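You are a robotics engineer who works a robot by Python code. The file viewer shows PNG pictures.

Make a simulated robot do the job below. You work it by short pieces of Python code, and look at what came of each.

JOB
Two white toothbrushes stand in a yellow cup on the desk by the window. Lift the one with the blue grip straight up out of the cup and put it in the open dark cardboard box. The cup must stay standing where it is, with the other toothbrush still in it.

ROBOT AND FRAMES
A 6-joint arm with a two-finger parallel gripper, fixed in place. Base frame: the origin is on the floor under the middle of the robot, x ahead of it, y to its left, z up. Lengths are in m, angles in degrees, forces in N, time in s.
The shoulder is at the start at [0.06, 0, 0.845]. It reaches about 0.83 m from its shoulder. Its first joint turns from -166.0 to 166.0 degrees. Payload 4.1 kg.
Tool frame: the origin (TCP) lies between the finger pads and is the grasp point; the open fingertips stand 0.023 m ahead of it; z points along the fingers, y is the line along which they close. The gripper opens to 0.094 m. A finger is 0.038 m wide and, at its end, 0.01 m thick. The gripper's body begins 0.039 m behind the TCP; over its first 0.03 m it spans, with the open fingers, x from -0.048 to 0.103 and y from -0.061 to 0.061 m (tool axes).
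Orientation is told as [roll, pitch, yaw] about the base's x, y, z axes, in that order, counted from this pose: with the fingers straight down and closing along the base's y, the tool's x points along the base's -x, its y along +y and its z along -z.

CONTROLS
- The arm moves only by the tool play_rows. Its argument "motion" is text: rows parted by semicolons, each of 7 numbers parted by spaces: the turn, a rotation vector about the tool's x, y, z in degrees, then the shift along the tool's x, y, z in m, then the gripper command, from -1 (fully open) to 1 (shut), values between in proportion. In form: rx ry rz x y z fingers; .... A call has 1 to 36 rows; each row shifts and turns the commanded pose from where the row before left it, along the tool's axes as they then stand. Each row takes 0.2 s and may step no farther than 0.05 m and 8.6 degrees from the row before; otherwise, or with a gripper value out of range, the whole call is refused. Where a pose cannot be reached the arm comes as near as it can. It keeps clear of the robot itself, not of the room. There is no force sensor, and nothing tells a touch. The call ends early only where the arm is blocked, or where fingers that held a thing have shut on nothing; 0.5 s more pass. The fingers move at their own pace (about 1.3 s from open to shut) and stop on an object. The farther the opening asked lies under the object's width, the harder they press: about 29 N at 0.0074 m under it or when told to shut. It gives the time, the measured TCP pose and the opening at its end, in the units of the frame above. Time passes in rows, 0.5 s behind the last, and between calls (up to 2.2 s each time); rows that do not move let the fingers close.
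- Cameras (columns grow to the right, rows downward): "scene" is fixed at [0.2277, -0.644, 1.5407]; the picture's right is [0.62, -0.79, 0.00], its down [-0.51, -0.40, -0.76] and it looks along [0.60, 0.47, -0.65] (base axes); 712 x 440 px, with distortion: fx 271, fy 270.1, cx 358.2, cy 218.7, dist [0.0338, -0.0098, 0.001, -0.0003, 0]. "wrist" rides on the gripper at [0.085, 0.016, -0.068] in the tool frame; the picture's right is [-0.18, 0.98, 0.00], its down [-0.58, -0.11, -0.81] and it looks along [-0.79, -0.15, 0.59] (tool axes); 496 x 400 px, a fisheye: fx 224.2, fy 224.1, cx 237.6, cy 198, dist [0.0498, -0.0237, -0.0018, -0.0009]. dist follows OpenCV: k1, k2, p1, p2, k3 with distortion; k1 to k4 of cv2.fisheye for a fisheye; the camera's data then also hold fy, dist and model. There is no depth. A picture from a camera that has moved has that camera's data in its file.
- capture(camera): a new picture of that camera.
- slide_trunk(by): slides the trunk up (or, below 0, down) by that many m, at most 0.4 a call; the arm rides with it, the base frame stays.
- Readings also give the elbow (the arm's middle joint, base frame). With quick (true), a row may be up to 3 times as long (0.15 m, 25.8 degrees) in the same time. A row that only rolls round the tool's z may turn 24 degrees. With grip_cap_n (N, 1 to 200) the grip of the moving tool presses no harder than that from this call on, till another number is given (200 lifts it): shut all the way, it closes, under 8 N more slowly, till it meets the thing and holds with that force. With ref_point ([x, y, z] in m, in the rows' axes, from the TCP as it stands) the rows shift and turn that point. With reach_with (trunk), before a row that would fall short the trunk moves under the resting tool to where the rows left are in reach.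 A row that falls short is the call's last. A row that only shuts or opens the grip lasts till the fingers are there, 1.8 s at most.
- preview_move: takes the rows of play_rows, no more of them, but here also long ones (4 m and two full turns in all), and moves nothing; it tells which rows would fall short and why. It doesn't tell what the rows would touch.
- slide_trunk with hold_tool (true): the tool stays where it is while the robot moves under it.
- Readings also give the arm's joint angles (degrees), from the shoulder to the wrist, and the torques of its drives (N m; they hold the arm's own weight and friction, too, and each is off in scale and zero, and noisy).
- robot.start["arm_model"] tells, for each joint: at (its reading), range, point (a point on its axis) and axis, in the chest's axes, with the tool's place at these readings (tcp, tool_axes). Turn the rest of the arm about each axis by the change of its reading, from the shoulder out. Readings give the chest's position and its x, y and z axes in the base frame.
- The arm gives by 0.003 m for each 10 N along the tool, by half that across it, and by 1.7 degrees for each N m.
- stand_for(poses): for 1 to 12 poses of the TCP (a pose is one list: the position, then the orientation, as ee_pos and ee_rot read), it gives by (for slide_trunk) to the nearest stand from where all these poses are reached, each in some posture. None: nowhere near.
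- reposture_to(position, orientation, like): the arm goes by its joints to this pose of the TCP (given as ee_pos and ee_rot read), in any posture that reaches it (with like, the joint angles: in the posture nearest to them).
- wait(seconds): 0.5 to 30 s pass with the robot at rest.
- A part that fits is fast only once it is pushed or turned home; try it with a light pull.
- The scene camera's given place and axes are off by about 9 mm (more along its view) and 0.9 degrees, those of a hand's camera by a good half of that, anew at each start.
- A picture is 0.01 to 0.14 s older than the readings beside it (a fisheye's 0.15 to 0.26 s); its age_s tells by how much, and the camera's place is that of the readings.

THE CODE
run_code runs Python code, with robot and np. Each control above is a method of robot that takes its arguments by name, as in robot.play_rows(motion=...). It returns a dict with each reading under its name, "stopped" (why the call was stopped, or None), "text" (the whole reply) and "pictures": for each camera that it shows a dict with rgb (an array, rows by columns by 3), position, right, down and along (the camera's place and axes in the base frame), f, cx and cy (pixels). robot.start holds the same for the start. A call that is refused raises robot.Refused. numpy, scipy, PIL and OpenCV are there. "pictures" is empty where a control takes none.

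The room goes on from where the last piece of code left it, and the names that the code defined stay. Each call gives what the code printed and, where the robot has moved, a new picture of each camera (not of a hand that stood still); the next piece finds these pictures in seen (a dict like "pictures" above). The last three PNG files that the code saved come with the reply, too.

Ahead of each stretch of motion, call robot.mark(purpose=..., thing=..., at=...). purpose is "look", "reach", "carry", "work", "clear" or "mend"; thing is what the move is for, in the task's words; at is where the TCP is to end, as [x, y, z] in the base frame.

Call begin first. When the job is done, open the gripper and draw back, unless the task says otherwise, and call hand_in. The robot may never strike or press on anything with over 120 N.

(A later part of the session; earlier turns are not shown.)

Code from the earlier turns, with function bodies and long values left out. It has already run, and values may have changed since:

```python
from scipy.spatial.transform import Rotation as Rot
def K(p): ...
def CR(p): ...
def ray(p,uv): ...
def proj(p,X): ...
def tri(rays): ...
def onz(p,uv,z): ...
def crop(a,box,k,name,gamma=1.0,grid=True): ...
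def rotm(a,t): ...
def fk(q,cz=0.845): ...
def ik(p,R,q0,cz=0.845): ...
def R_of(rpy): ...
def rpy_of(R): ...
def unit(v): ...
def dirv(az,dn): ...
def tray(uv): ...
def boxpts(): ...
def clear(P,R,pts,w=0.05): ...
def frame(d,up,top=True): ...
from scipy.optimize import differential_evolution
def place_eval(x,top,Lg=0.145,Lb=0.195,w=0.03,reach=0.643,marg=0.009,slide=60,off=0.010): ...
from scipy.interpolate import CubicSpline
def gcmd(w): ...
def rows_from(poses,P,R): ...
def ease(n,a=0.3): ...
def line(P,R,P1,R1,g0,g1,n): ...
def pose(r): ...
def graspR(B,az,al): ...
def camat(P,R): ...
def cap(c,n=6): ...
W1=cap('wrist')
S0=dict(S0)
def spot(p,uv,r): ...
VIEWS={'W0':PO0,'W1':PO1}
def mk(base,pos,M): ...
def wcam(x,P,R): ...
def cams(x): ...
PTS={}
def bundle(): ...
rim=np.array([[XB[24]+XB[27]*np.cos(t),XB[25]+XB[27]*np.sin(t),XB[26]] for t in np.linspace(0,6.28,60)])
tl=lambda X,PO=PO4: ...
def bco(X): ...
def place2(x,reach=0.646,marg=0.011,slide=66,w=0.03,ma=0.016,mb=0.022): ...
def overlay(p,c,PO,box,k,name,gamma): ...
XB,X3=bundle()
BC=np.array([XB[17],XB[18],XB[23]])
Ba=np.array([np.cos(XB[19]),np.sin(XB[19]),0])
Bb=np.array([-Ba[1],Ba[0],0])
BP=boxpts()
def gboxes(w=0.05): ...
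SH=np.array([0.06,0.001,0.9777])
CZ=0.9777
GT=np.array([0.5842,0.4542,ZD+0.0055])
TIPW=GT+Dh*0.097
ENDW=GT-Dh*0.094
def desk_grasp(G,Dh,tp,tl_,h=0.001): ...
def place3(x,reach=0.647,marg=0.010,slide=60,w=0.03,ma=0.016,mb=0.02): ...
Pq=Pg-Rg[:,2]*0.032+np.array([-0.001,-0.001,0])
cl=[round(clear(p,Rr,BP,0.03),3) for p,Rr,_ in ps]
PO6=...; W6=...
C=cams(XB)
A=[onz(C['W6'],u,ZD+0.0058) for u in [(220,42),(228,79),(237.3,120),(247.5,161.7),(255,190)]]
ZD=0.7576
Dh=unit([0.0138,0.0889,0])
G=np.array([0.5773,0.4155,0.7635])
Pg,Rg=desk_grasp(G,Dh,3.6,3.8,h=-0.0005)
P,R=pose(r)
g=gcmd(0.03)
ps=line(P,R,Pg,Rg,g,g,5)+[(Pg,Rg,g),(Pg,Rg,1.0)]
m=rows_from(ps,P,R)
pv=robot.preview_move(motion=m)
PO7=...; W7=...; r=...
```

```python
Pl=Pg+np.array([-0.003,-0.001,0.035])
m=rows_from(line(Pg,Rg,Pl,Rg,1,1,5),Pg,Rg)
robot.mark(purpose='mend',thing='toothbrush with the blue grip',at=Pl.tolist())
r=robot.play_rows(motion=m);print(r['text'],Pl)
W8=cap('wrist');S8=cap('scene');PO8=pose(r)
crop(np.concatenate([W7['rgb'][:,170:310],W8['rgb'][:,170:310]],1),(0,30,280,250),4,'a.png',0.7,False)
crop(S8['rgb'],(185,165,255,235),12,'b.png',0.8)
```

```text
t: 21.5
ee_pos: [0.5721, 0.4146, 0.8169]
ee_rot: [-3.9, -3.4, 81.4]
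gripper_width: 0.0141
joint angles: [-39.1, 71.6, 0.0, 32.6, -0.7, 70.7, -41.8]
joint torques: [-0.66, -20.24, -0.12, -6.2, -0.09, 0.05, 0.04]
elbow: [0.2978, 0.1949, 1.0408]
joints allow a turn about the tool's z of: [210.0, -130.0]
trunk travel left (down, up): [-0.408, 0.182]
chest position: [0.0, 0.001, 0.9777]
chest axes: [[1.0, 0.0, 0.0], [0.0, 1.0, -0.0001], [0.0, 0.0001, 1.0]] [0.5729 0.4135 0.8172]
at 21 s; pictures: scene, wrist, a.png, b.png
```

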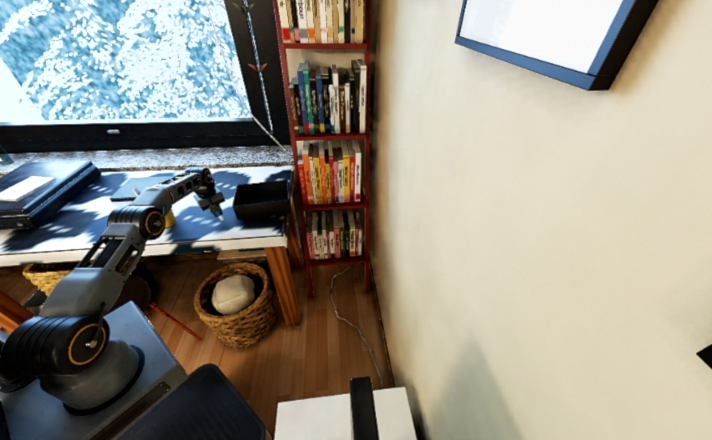

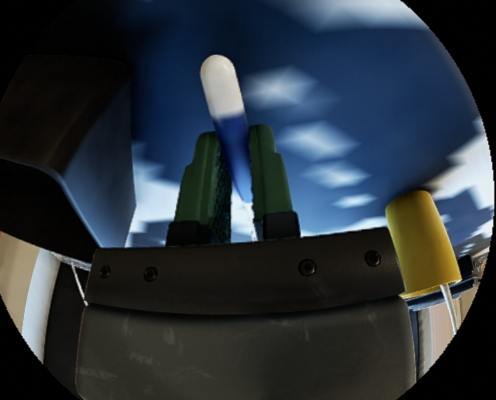

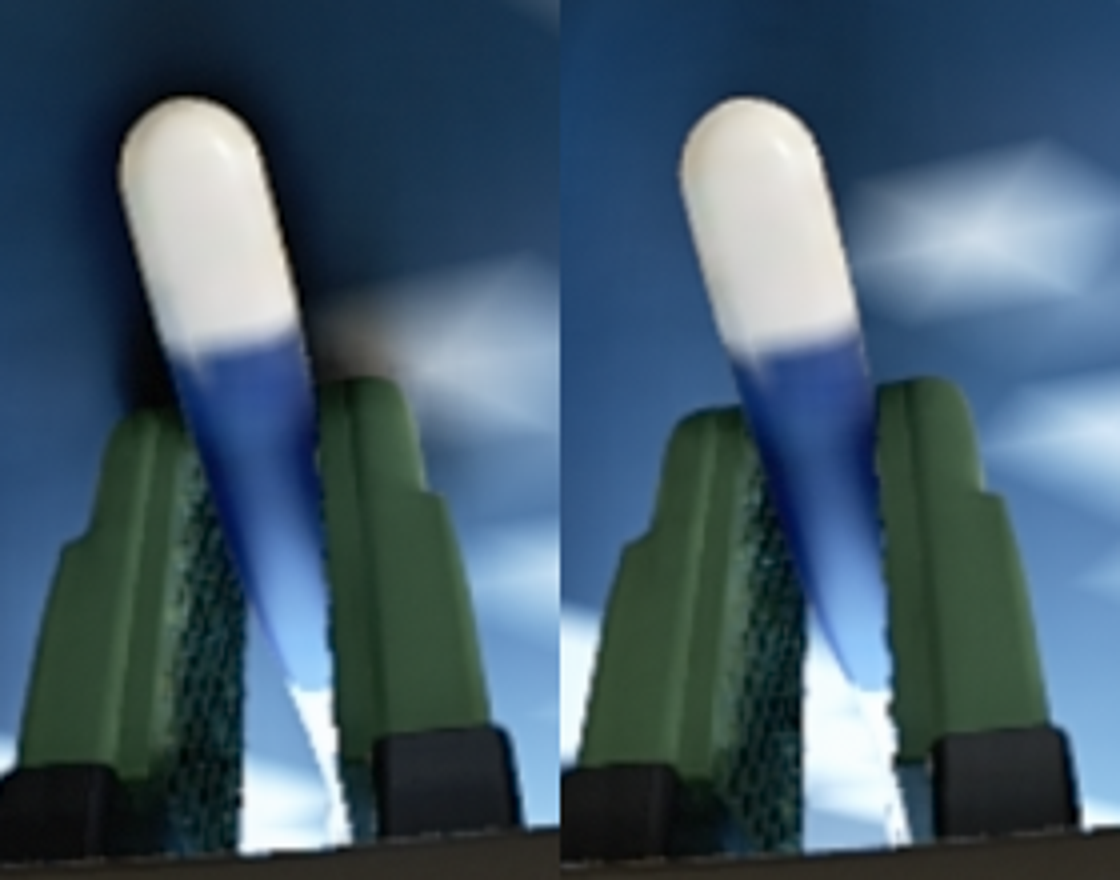

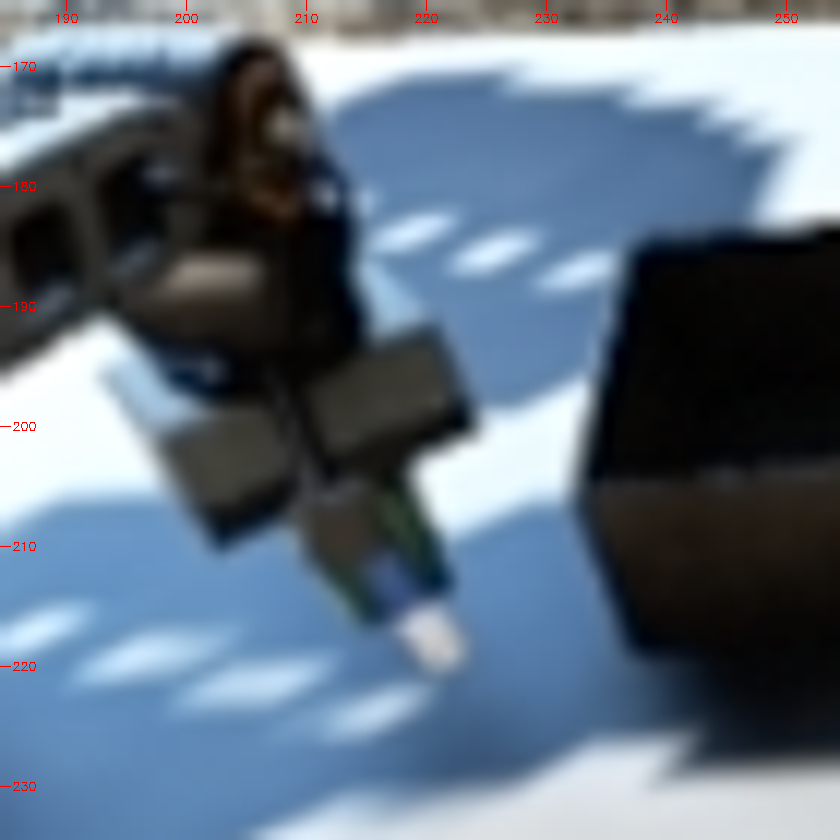

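```python
c7=wcam(XB,*PO7);C=cams(XB)
e_=onz(c7,(216,53.5),ZD+0.006);g_=onz(c7,(249,200.5),ZD+0.0058);d_=unit((g_-e_)*[1,1,0])
endT=tl(e_,PO7);tipT=tl(e_+d_*0.192,PO7);gT=tl(e_+d_*0.06,PO7);print(endT,tipT,gT)
def xy(p,u):
    o,d=ray(p,u);return o*[1,1,0],unit(d*[1,1,0])
for us,uw in(((294,165),(53,220)),((298,165),(44,220))):
    X,_=tri([xy(C['S'],us),xy(C['W1'],uw)]);print('post',X,bco(X))
POST=np.array([[*(BC+Ba*0.122+Bb*b)[:2],z] for z in np.arange(0.8,1.2,0.01) for b in(-0.035,-0.01,0.02,0.06)])
for sl in(52,57,62):
    o=differential_evolution(lambda x:place3(x,slide=sl,ma=0.018,mb=0.024,w=0.04)[0],[(110,190),(5,55),(-.03,.03),(-.065,.03),(-40,40)],seed=1,maxiter=90,popsize=12,polish=False,tol=1e-3)
    f,Pp,Rp,pen,e,t=place3(o.x,slide=sl,ma=0.018,mb=0.024,w=0.04);print(sl,o.x,Pp,rpy_of(Rp),pen,'\n   tip',e,'endland',t,'grip',bco(Pp+Rp@gT),ik(Pp,Rp,[-28,75,0,35,0,50,-100],CZ)[0].round(0),'post',clear(Pp,Rp,POST))
crop(W1['rgb'],(0,130,150,380),4,'a.png',0.8)
```

```text
[0.0573 0.0018 0.0177] [-0.1343 -0.0031  0.029 ] [-0.0025  0.0003  0.0212]
post [1.0146 0.4064 0.    ] [ 0.1568  0.198  -0.7578]
post [1.0203 0.3808 0.    ] [ 0.1774  0.1818 -0.7578]
52 [161.4312  30.662   -0.0061  -0.0285 -34.3524] [0.7528 0.3188 0.8492] [-32.5521  28.6249 164.9825] [0.    0.647 0.01 ] 
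   tip [-0.096  -0.0622  0.    ] endland [0.0837 0.0053 0.    ] grip [ 0.0103 -0.0223  0.0743] [ -22.   75.    0.   28.   18.   37. -162.] post 0.01772075079741078
57 [156.4508  30.8783  -0.0009  -0.0287 -32.964 ] [0.7552 0.3152 0.8498] [-31.1795  28.7674 159.9508] [0.     0.6469 0.01  ] 
   tip [-0.0934 -0.0545  0.    ] endland [ 0.0916 -0.0029  0.    ] grip [ 0.0158 -0.0241  0.0747] [ -23.   75.    0.   28.    9.   36. -150.] post 0.02166383784363474
62 [156.8467  32.1822  -0.0042  -0.0321 -27.9915] [0.7489 0.3171 0.853 ] [-26.2395  29.8168 160.1633] [0.    0.647 0.01 ] 
   tip [-0.0965 -0.0585  0.    ] endland [ 0.0881 -0.0057  0.    ] grip [ 0.0109 -0.0278  0.0773] [ -25.   74.    0.   28.    0.   39. -143.] post 0.030014182492704995
at 21 s; pictures: a.png
```

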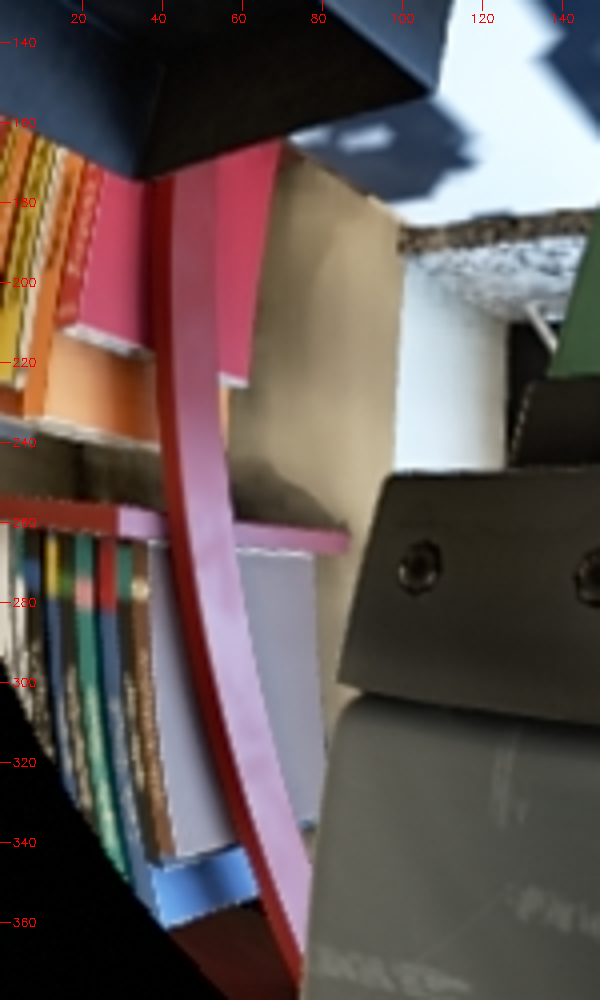

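```python
from scipy.spatial.transform import RotationSpline
xs=[156.7,31.8,-0.002,-0.031,-31]
f,Pp,Rp,pen,e,t=place3(xs,slide=55,w=0.04);print(Pp,rpy_of(Rp),pen,e,t)
def via(azH,inc,rho,tipb):
    R=place3([azH,inc,0,0,rho])[2];P=BC+Ba*tipb[0]+Bb*tipb[1]+[0,0,tipb[2]]-R@tipT
    return P,R
Pv,Rv=via(152,26,-39,(-0.112,-0.045,0.106));Ppre,Rpre=via(156.7,31.5,-33,(-0.093,-0.057,0.034))
Pw,Rw=via(156,29,-38,(-0.094,-0.054,0.078))
P,R=pose(r)
Pa=np.array([0.582,0.407,0.895]);Ra=R_of([-8,-5,86])
Pb=np.array([0.655,0.365,0.94]);Rb=R_of([-25,7,119])
KP=[P,Pa,Pb,Pv,Pw,Ppre];KR=Rot.from_matrix([R,Ra,Rb,Rv,Rw,Rpre])
ds=[np.linalg.norm(KP[i+1]-KP[i])*(1.5 if i>=3 else 1)+0.05*(KR[i].inv()*KR[i+1]).magnitude() for i in range(5)]
T=np.r_[0,np.cumsum(ds)];T/=T[-1]
cs=CubicSpline(T,KP,bc_type='natural');rs=RotationSpline(T,KR)
ps=[(cs(u),rs(u).as_matrix(),1) for u in ease(24,0.18)]
q=r['joint angles']
for p,Rr,g in ps:
    q,err=ik(p,Rr,q,CZ);br=np.array([p+Rr@(tipT+(endT-tipT)*k) for k in np.linspace(0,1,30)])
    dm=lambda A:np.linalg.norm(br[:,None]-A[None],axis=2).min().round(3)
    print(p.round(3),bco(br[0]).round(3),q.round(0),round(np.linalg.norm(p-0.177*Rr[:,2]-SH),4),dm(BP),dm(rim),round(clear(p,Rr,BP,0.014),3))
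m=rows_from(ps,P,R);print(robot.preview_move(motion=m)['text'])
```

```text
[0.7517 0.3154 0.8518] [-29.1979  29.5858 160.1446] [0.0021 0.645  0.0093] [-0.0944 -0.0572  0.    ] [ 0.0904 -0.0048  0.    ]
[0.572 0.414 0.82 ] [-0.256  0.045  0.041] [-39.  71.   0.  33.  -1.  71. -42.] 0.6423 0.06 0.149 0.029
[0.573 0.414 0.828] [-0.257  0.044  0.05 ] [-39.  70.   0.  34.  -1.  70. -42.] 0.6414 0.06 0.146 0.036
[0.573 0.414 0.842] [-0.256  0.044  0.065] [-39.  68.   0.  35.  -1.  71. -43.] 0.6403 0.058 0.141 0.047
[0.575 0.412 0.861] [-0.256  0.043  0.085] [-39.  66.   0.  36.  -1.  71. -44.] 0.6393 0.056 0.139 0.045
[0.578 0.41  0.881] [-0.254  0.042  0.107] [-39.  64.   0.  36.  -1.  71. -45.] 0.6391 0.056 0.139 0.047
[0.584 0.406 0.899] [-0.251  0.04   0.124] [-38.  63.   0.  35.  -2.  72. -48.] 0.6396 0.058 0.143 0.053
[0.592 0.4   0.912] [-0.247  0.036  0.136] [-38.  62.   0.  35.  -4.  72. -52.] 0.6403 0.061 0.146 0.06
[0.604 0.393 0.922] [-0.243  0.031  0.142] [-37.  62.   0.  35.  -6.  71. -57.] 0.6406 0.067 0.149 0.066
[0.617 0.385 0.929] [-0.236  0.023  0.144] [-36.  61.   0.  35.  -8.  68. -64.] 0.6399 0.074 0.153 0.067
[0.633 0.376 0.934] [-0.227  0.014  0.144] [-35.  60.   0.  37.  -9.  64. -72.] 0.6384 0.078 0.158 0.07
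[0.65  0.368 0.939] [-0.215  0.004  0.142] [-34.  59.   0.  38. -10.  60. -81.] 0.6363 0.079 0.165 0.071
[0.667 0.359 0.943] [-0.201 -0.005  0.14 ] [-32.  59.   0.  40.  -9.  54. -90.] 0.6347 0.078 0.175 0.075
[0.685 0.352 0.946] [-0.186 -0.014  0.137] [ -31.   59.    0.   40.   -7.   50. -101.] 0.6342 0.075 0.188 0.082
[0.703 0.345 0.949] [-0.168 -0.022  0.134] [ -29.   59.    0.   39.   -2.   46. -113.] 0.6355 0.069 0.203 0.086
[0.719 0.338 0.949] [-0.151 -0.03   0.128] [ -27.   61.    0.   37.    3.   43. -125.] 0.6384 0.059 0.219 0.088
[0.733 0.331 0.947] [-0.133 -0.037  0.121] [ -25.   64.    0.   33.    9.   42. -137.] 0.6422 0.046 0.235 0.088
[0.745 0.325 0.941] [-0.117 -0.043  0.111] [ -23.   66.    0.   29.   14.   42. -146.] 0.6457 0.032 0.25 0.084
[0.752 0.318 0.932] [-0.104 -0.049  0.097] [ -22.   69.    0.   27.   16.   42. -152.] 0.6476 0.021 0.263 0.076
[0.757 0.313 0.919] [-0.095 -0.053  0.081] [ -22.   70.    0.   27.   17.   41. -156.] 0.6477 0.02 0.272 0.065
[0.757 0.311 0.905] [-0.091 -0.056  0.065] [ -22.   71.    0.   28.   16.   40. -156.] 0.6468 0.024 0.278 0.055
[0.756 0.312 0.893] [-0.091 -0.056  0.051] [ -22.   71.    0.   29.   13.   38. -154.] 0.6458 0.024 0.28 0.046
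[0.755 0.313 0.885] [-0.092 -0.057  0.042] [ -23.   71.    0.   30.   11.   38. -152.] 0.645 0.023 0.281 0.04
[0.754 0.314 0.88 ] [-0.093 -0.057  0.036] [ -23.   71.    0.   31.    9.   37. -151.] 0.6446 0.022 0.281 0.036
[0.753 0.314 0.878] [-0.093 -0.057  0.034] [ -23.   71.    0.   31.    9.   37. -151.] 0.6444 0.022 0.282 0.035
Traceback (most recent call last):
  File "code28", line 23, in <module>
    m=rows_from(ps,P,R);print(robot.preview_move(motion=m)['text'])
  File "code8", line 9, in rows_from
    assert np.linalg.norm(rv)<8.6 and np.linalg.norm(sh)<0.05,(rv,sh)
           ^^^^^^^^^^^^^^^^^^^^^^^^^^^^^^^^^^^^^^^^^^^^^^^^^^
AssertionError: (array([ 3.9151,  0.1237, -7.8831]), array([ 0.0139, -0.0134,  0.0012]))
at 21 s; pictures: none, as the robot has not moved
```

```python
ps=[(cs(u),rs(u).as_matrix(),1) for u in ease(30,0.18)]
m=rows_from(ps,P,R);pv=robot.preview_move(motion=m);print(pv['text'])
if 'every row is in reach' in pv['text']:
    robot.mark(purpose='carry',thing='toothbrush with the blue grip',at=Ppre.tolist())
    r=robot.play_rows(motion=m);print(r['text'],Ppre,rpy_of(Rpre))
    W9=cap('wrist');S9=cap('scene');PO9=pose(r)
    overlay(W9,wcam(XB,*PO9),PO9,(0,0,496,280),3,'a.png',0.55)
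    overlay(S9,cams(XB)['S'],PO9,(190,140,310,240),9,'b.png',0.55)
```

```text
every row is in reach
t: 27.8
ee_pos: [0.7535, 0.3129, 0.8781]
ee_rot: [-31.4, 29.6, 160.5]
gripper_width: 0.0141
joint angles: [-23.0, 71.2, 0.0, 30.7, 9.4, 36.9, -151.3]
joint torques: [-0.27, -21.64, -0.12, -6.75, -0.03, -0.84, 0.04]
elbow: [0.3437, 0.1172, 1.0434]
joints allow a turn about the tool's z of: [320.0, -20.0]
trunk travel left (down, up): [-0.408, 0.182]
chest position: [-0.0001, 0.001, 0.9777]
chest axes: [[1.0, 0.0, 0.0001], [0.0, 1.0, -0.0001], [-0.0001, 0.0001, 1.0]] [0.7532 0.3138 0.8779] [-31.1711  29.3898 160.2228]
at 28 s; pictures: scene, wrist, a.png, b.png
```

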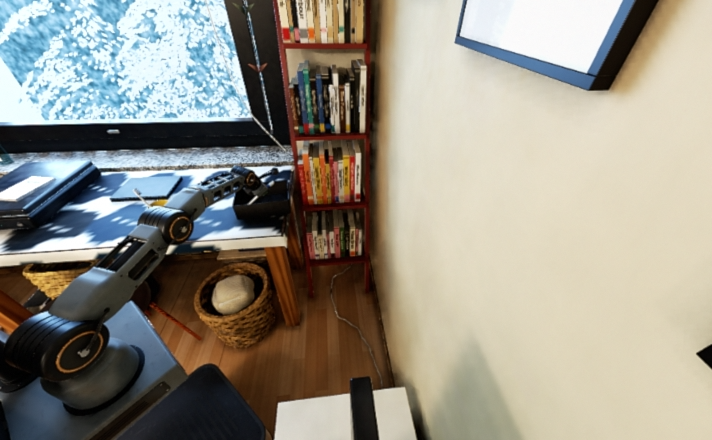

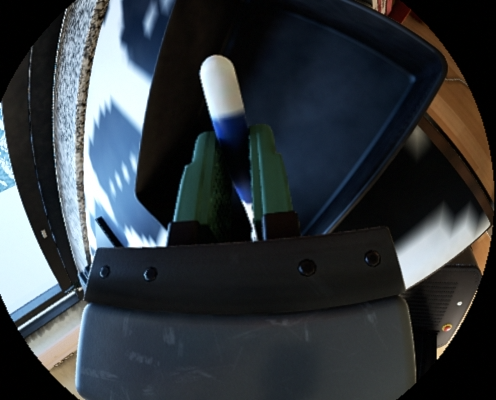

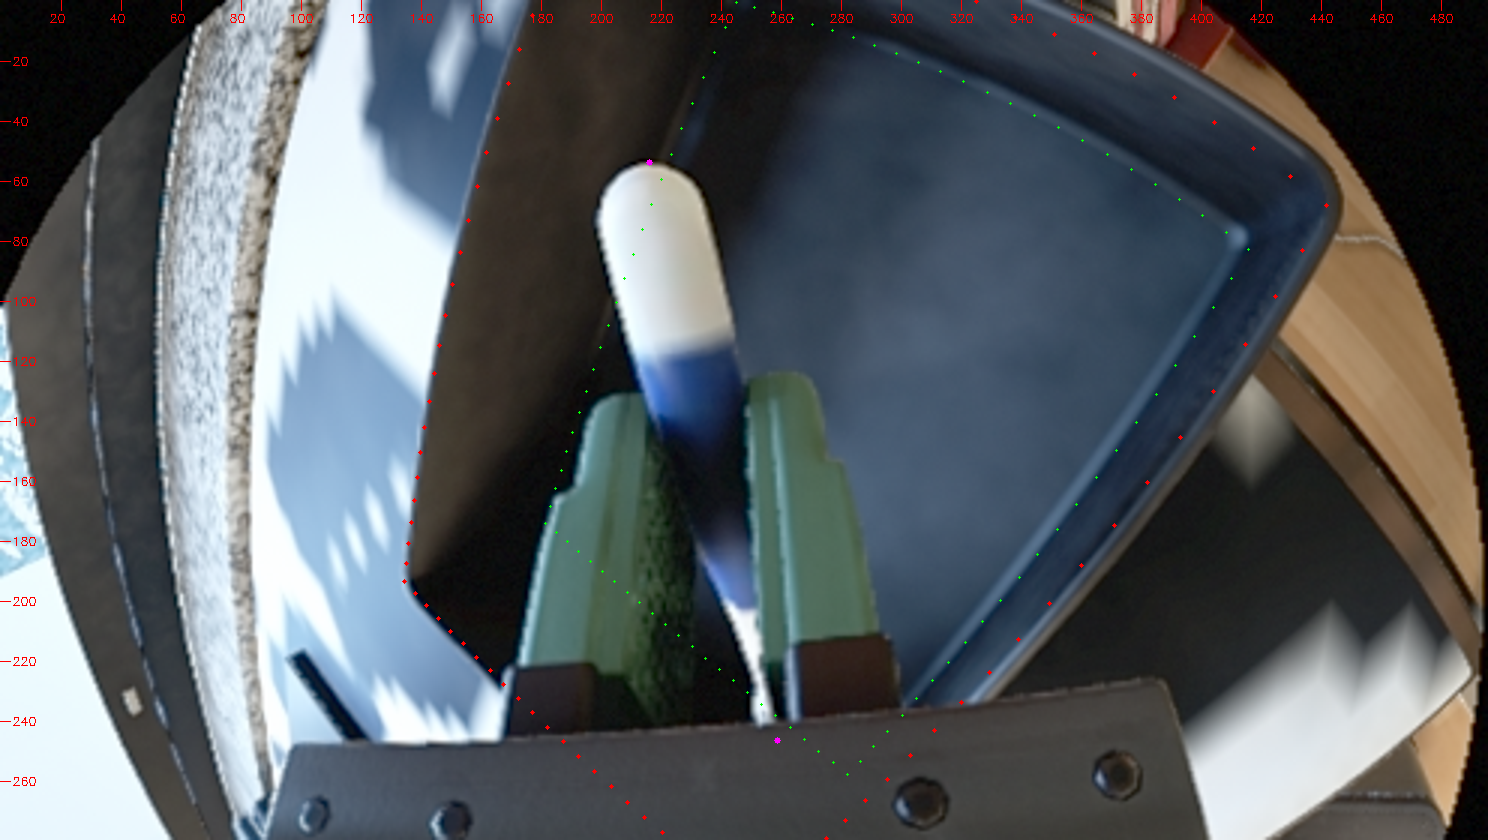

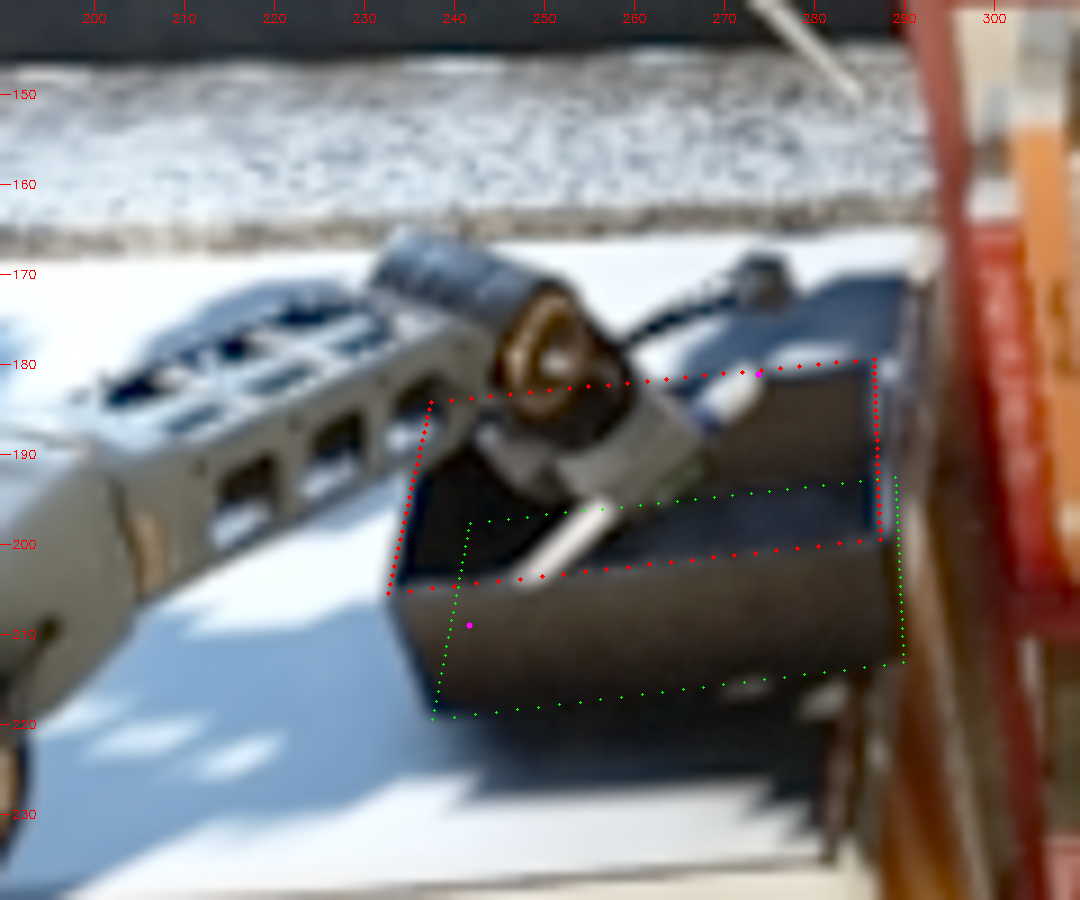

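```python
f,Pp,Rp,pen,e,t=place3([156.7,31.5,0.0,-0.031,-31],slide=55,w=0.036);print(Pp,pen)
P,R=pose(r)
ps=line(P,R,Pp,Rp,1,1,5)+[(Pp,Rp,1),(Pp,Rp,1),(Pp,Rp,gcmd(0.036))]
m=rows_from(ps,P,R);pv=robot.preview_move(motion=m);print(pv['text'])
if 'every row is in reach' in pv['text']:
    robot.mark(purpose='carry',thing='toothbrush with the blue grip',at=Pp.tolist())
    r=robot.play_rows(motion=m);print(r['text'])
    W10=cap('wrist');S10=cap('scene');PO10=pose(r)
    crop(W10['rgb'],(60,0,460,280),3,'a.png',0.55)
    overlay(S10,cams(XB)['S'],None,(190,140,310,240),9,'b.png',0.55)
```

```text
[0.7537 0.3139 0.8513] [0.     0.6467 0.0111]
every row is in reach
t: 29.8
ee_pos: [0.7554, 0.3143, 0.8531]
ee_rot: [-29.3, 29.0, 159.9]
gripper_width: 0.0359
joint angles: [-23.5, 75.6, 0.0, 26.1, 5.9, 38.3, -147.5]
joint torques: [-0.32, -21.47, -0.07, -6.56, 0.04, -0.9, 0.02]
elbow: [0.3444, 0.124, 1.0193]
joints allow a turn about the tool's z of: [320.0, -20.0]
trunk travel left (down, up): [-0.408, 0.182]
chest position: [0.0, 0.001, 0.9777]
chest axes: [[1.0, 0.0, 0.0], [0.0, 1.0, -0.0001], [0.0, 0.0001, 1.0]]
at 30 s; pictures: scene, wrist, a.png, b.png
```

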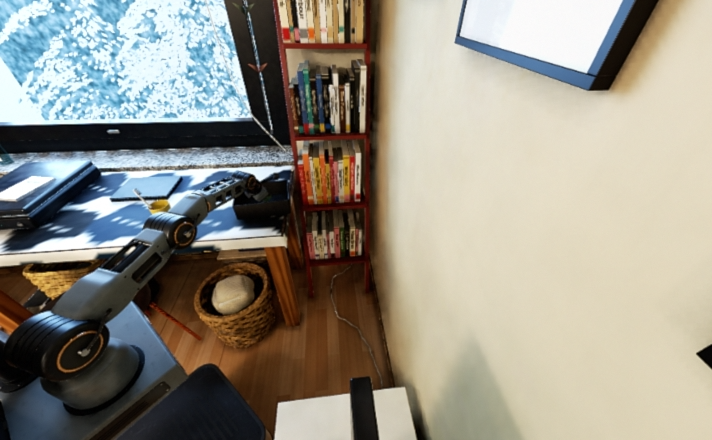

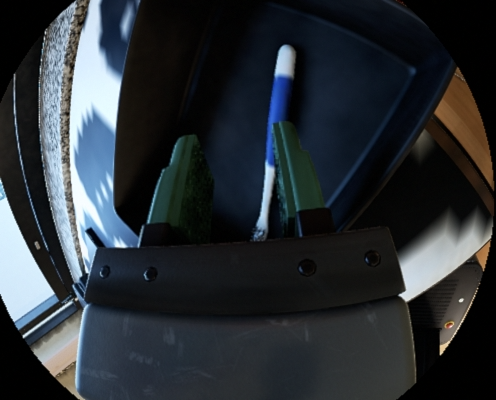

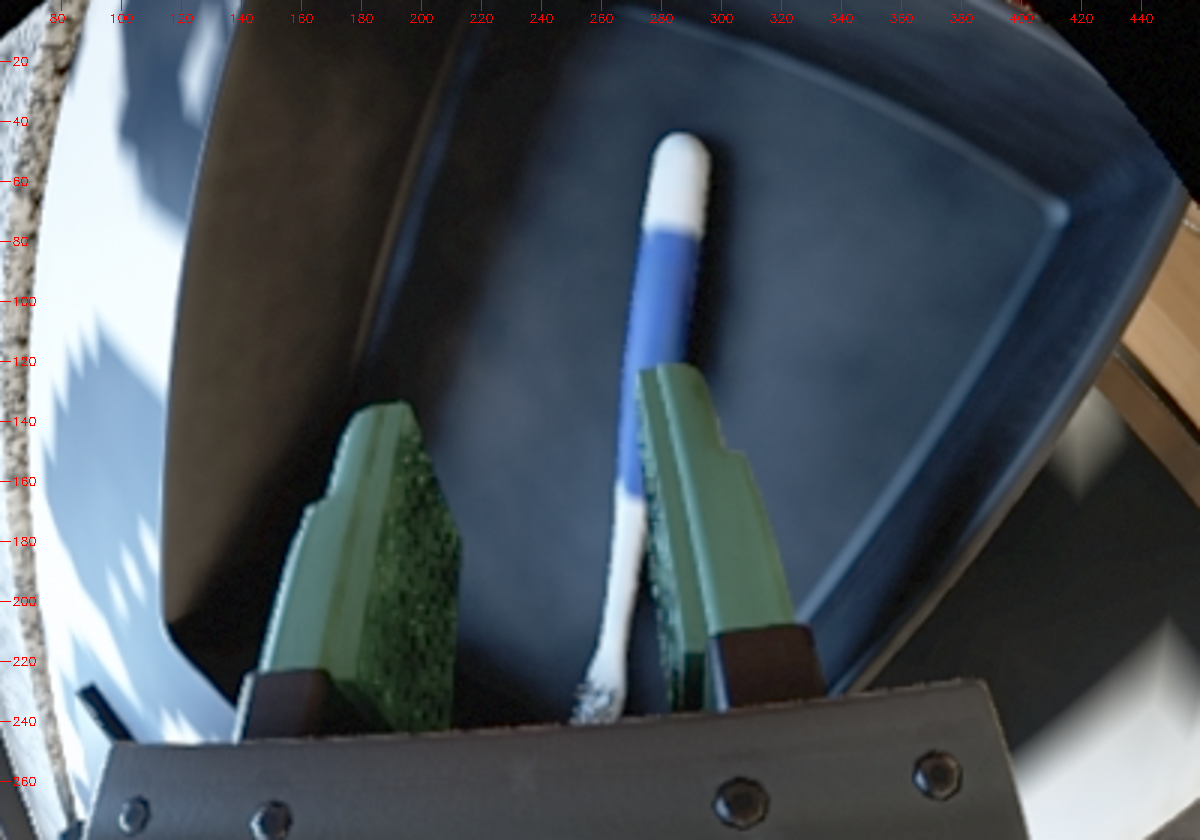

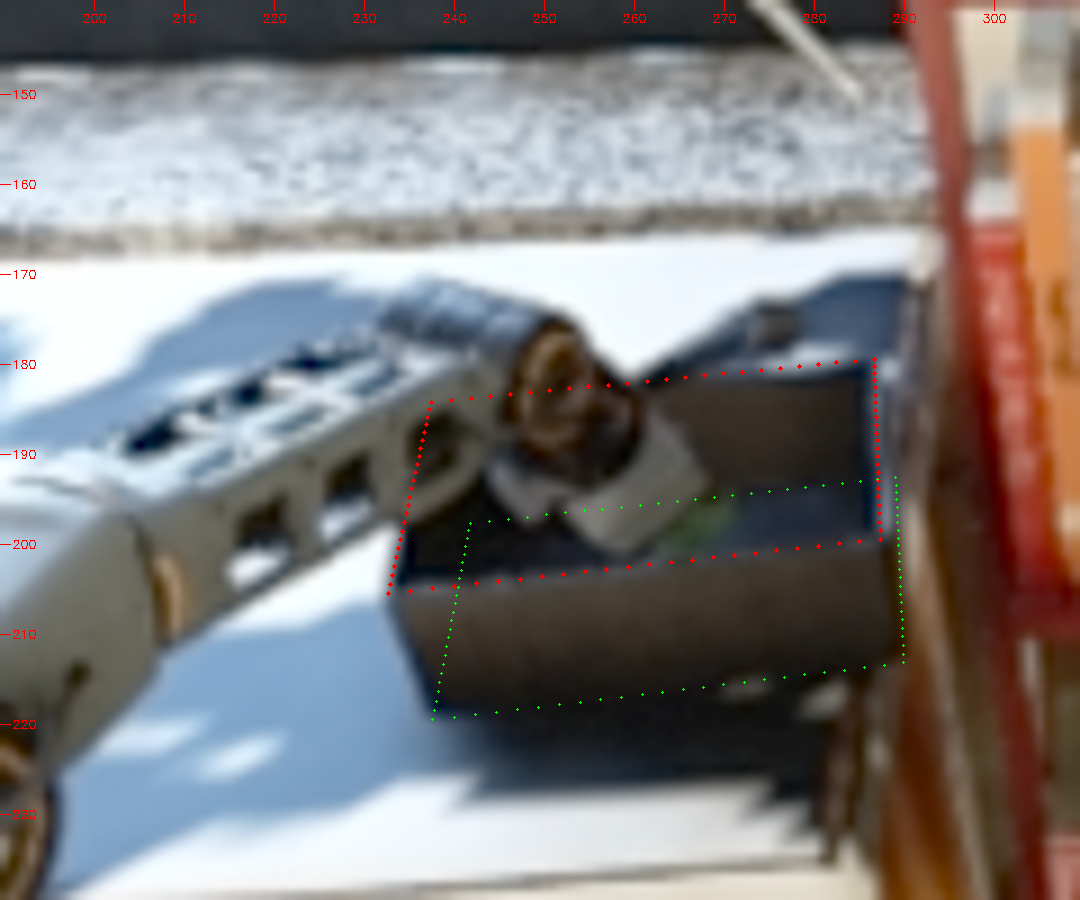

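```python
P,R=pose(r);Pe=P+np.array([-0.05,-0.025,0.14])
ps=[(p,Rr,gcmd(0.036) if i<3 else -1) for i,(p,Rr,_) in enumerate(line(P,R,Pe,R,0,0,8))]
cl=[round(clear(p,Rr,BP,0.036 if g>-1 else 0.094),3) for p,Rr,g in ps];print(cl)
m=rows_from(ps,P,R);pv=robot.preview_move(motion=m);print(pv['text'])
if 'every row is in reach' in pv['text'] and min(cl)>0.01:
    robot.mark(purpose='clear',thing='toothbrush with the blue grip',at=Pe.tolist())
    r=robot.play_rows(motion=m);print(r['text'])
    W11=cap('wrist');S11=cap('scene');PO11=pose(r)
    crop(W11['rgb'],(100,0,460,280),3,'a.png',0.55)
    crop(np.concatenate([S0['rgb'][150:240,100:310],S11['rgb'][150:240,100:310]],0),(0,0,210,180),5,'b.png',0.8,False)
```

```text
[np.float64(0.015), np.float64(0.02), np.float64(0.028), np.float64(0.036), np.float64(0.062), np.float64(0.089), np.float64(0.105), np.float64(0.111)]
every row is in reach
t: 31.9
ee_pos: [0.7051, 0.2896, 0.993]
ee_rot: [-29.0, 29.1, 160.0]
gripper_width: 0.0939
joint angles: [-23.3, 47.9, 0.0, 53.5, 5.8, 38.7, -147.6]
joint torques: [-0.64, -18.38, -0.12, -6.86, -0.01, -0.79, 0.04]
elbow: [0.2961, 0.1016, 1.1581]
joints allow a turn about the tool's z of: [320.0, -20.0]
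trunk travel left (down, up): [-0.408, 0.182]
chest position: [0.0, 0.001, 0.9777]
chest axes: [[1.0, 0.0, 0.0001], [0.0, 1.0, -0.0001], [-0.0001, 0.0001, 1.0]]
at 32 s; pictures: scene, wrist, a.png, b.png
```

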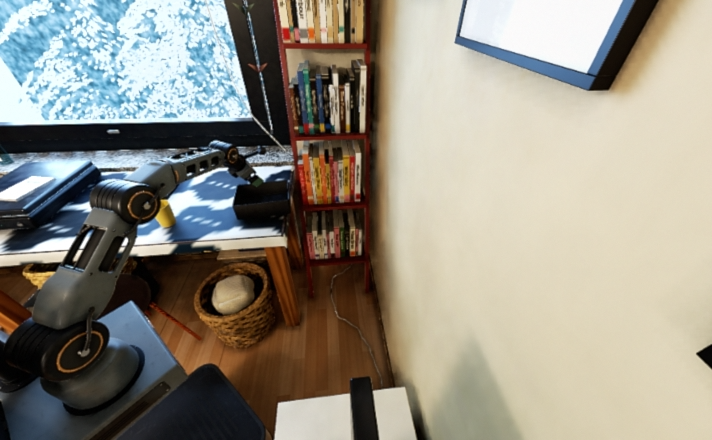

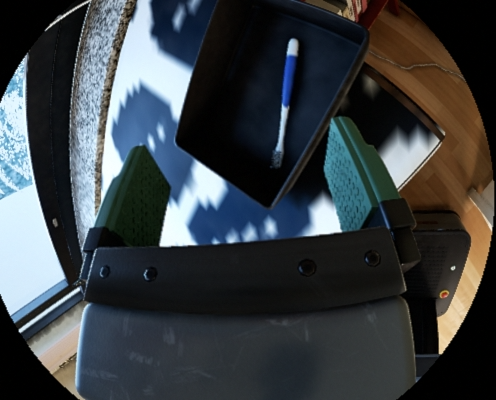

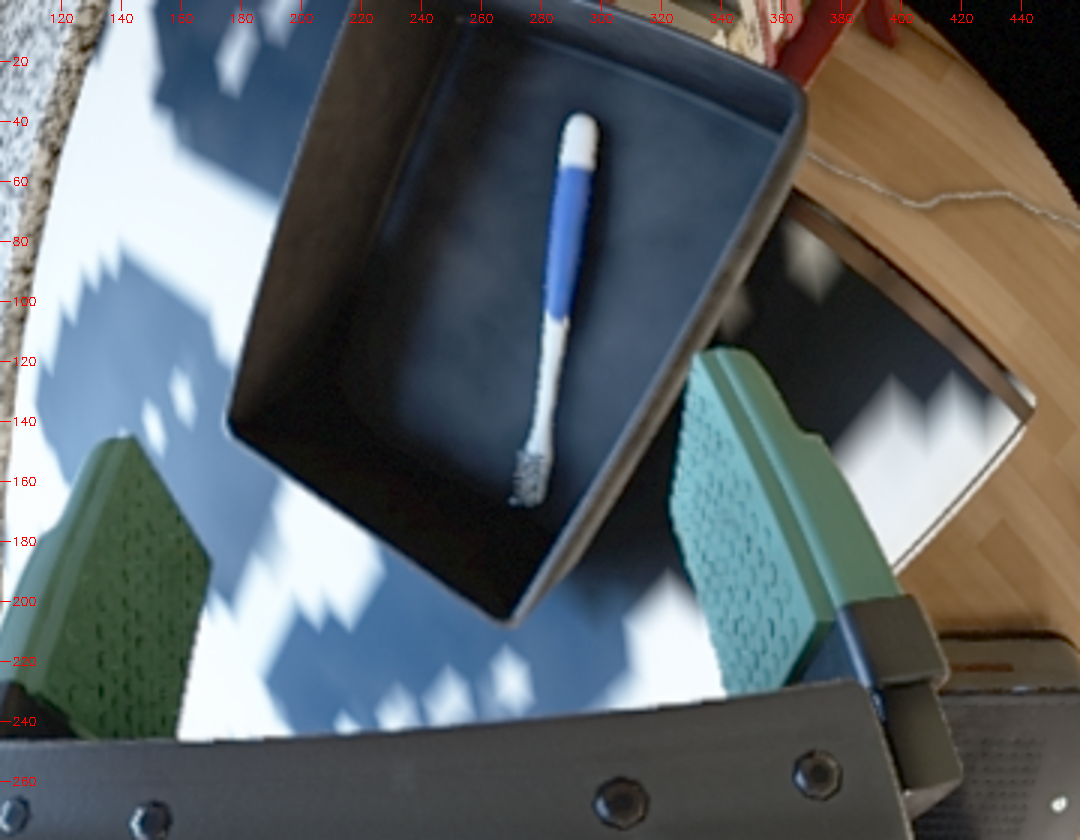

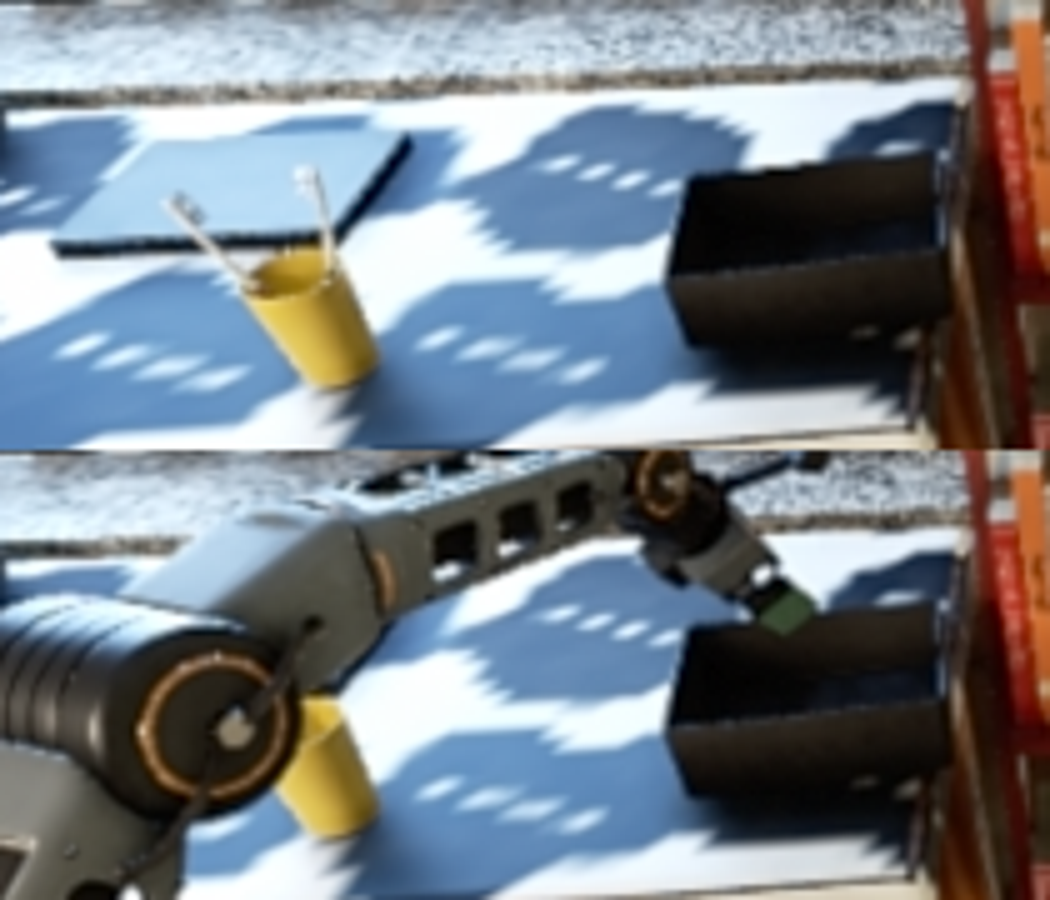

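Request:
hand_in()

```text
Handed in.
```

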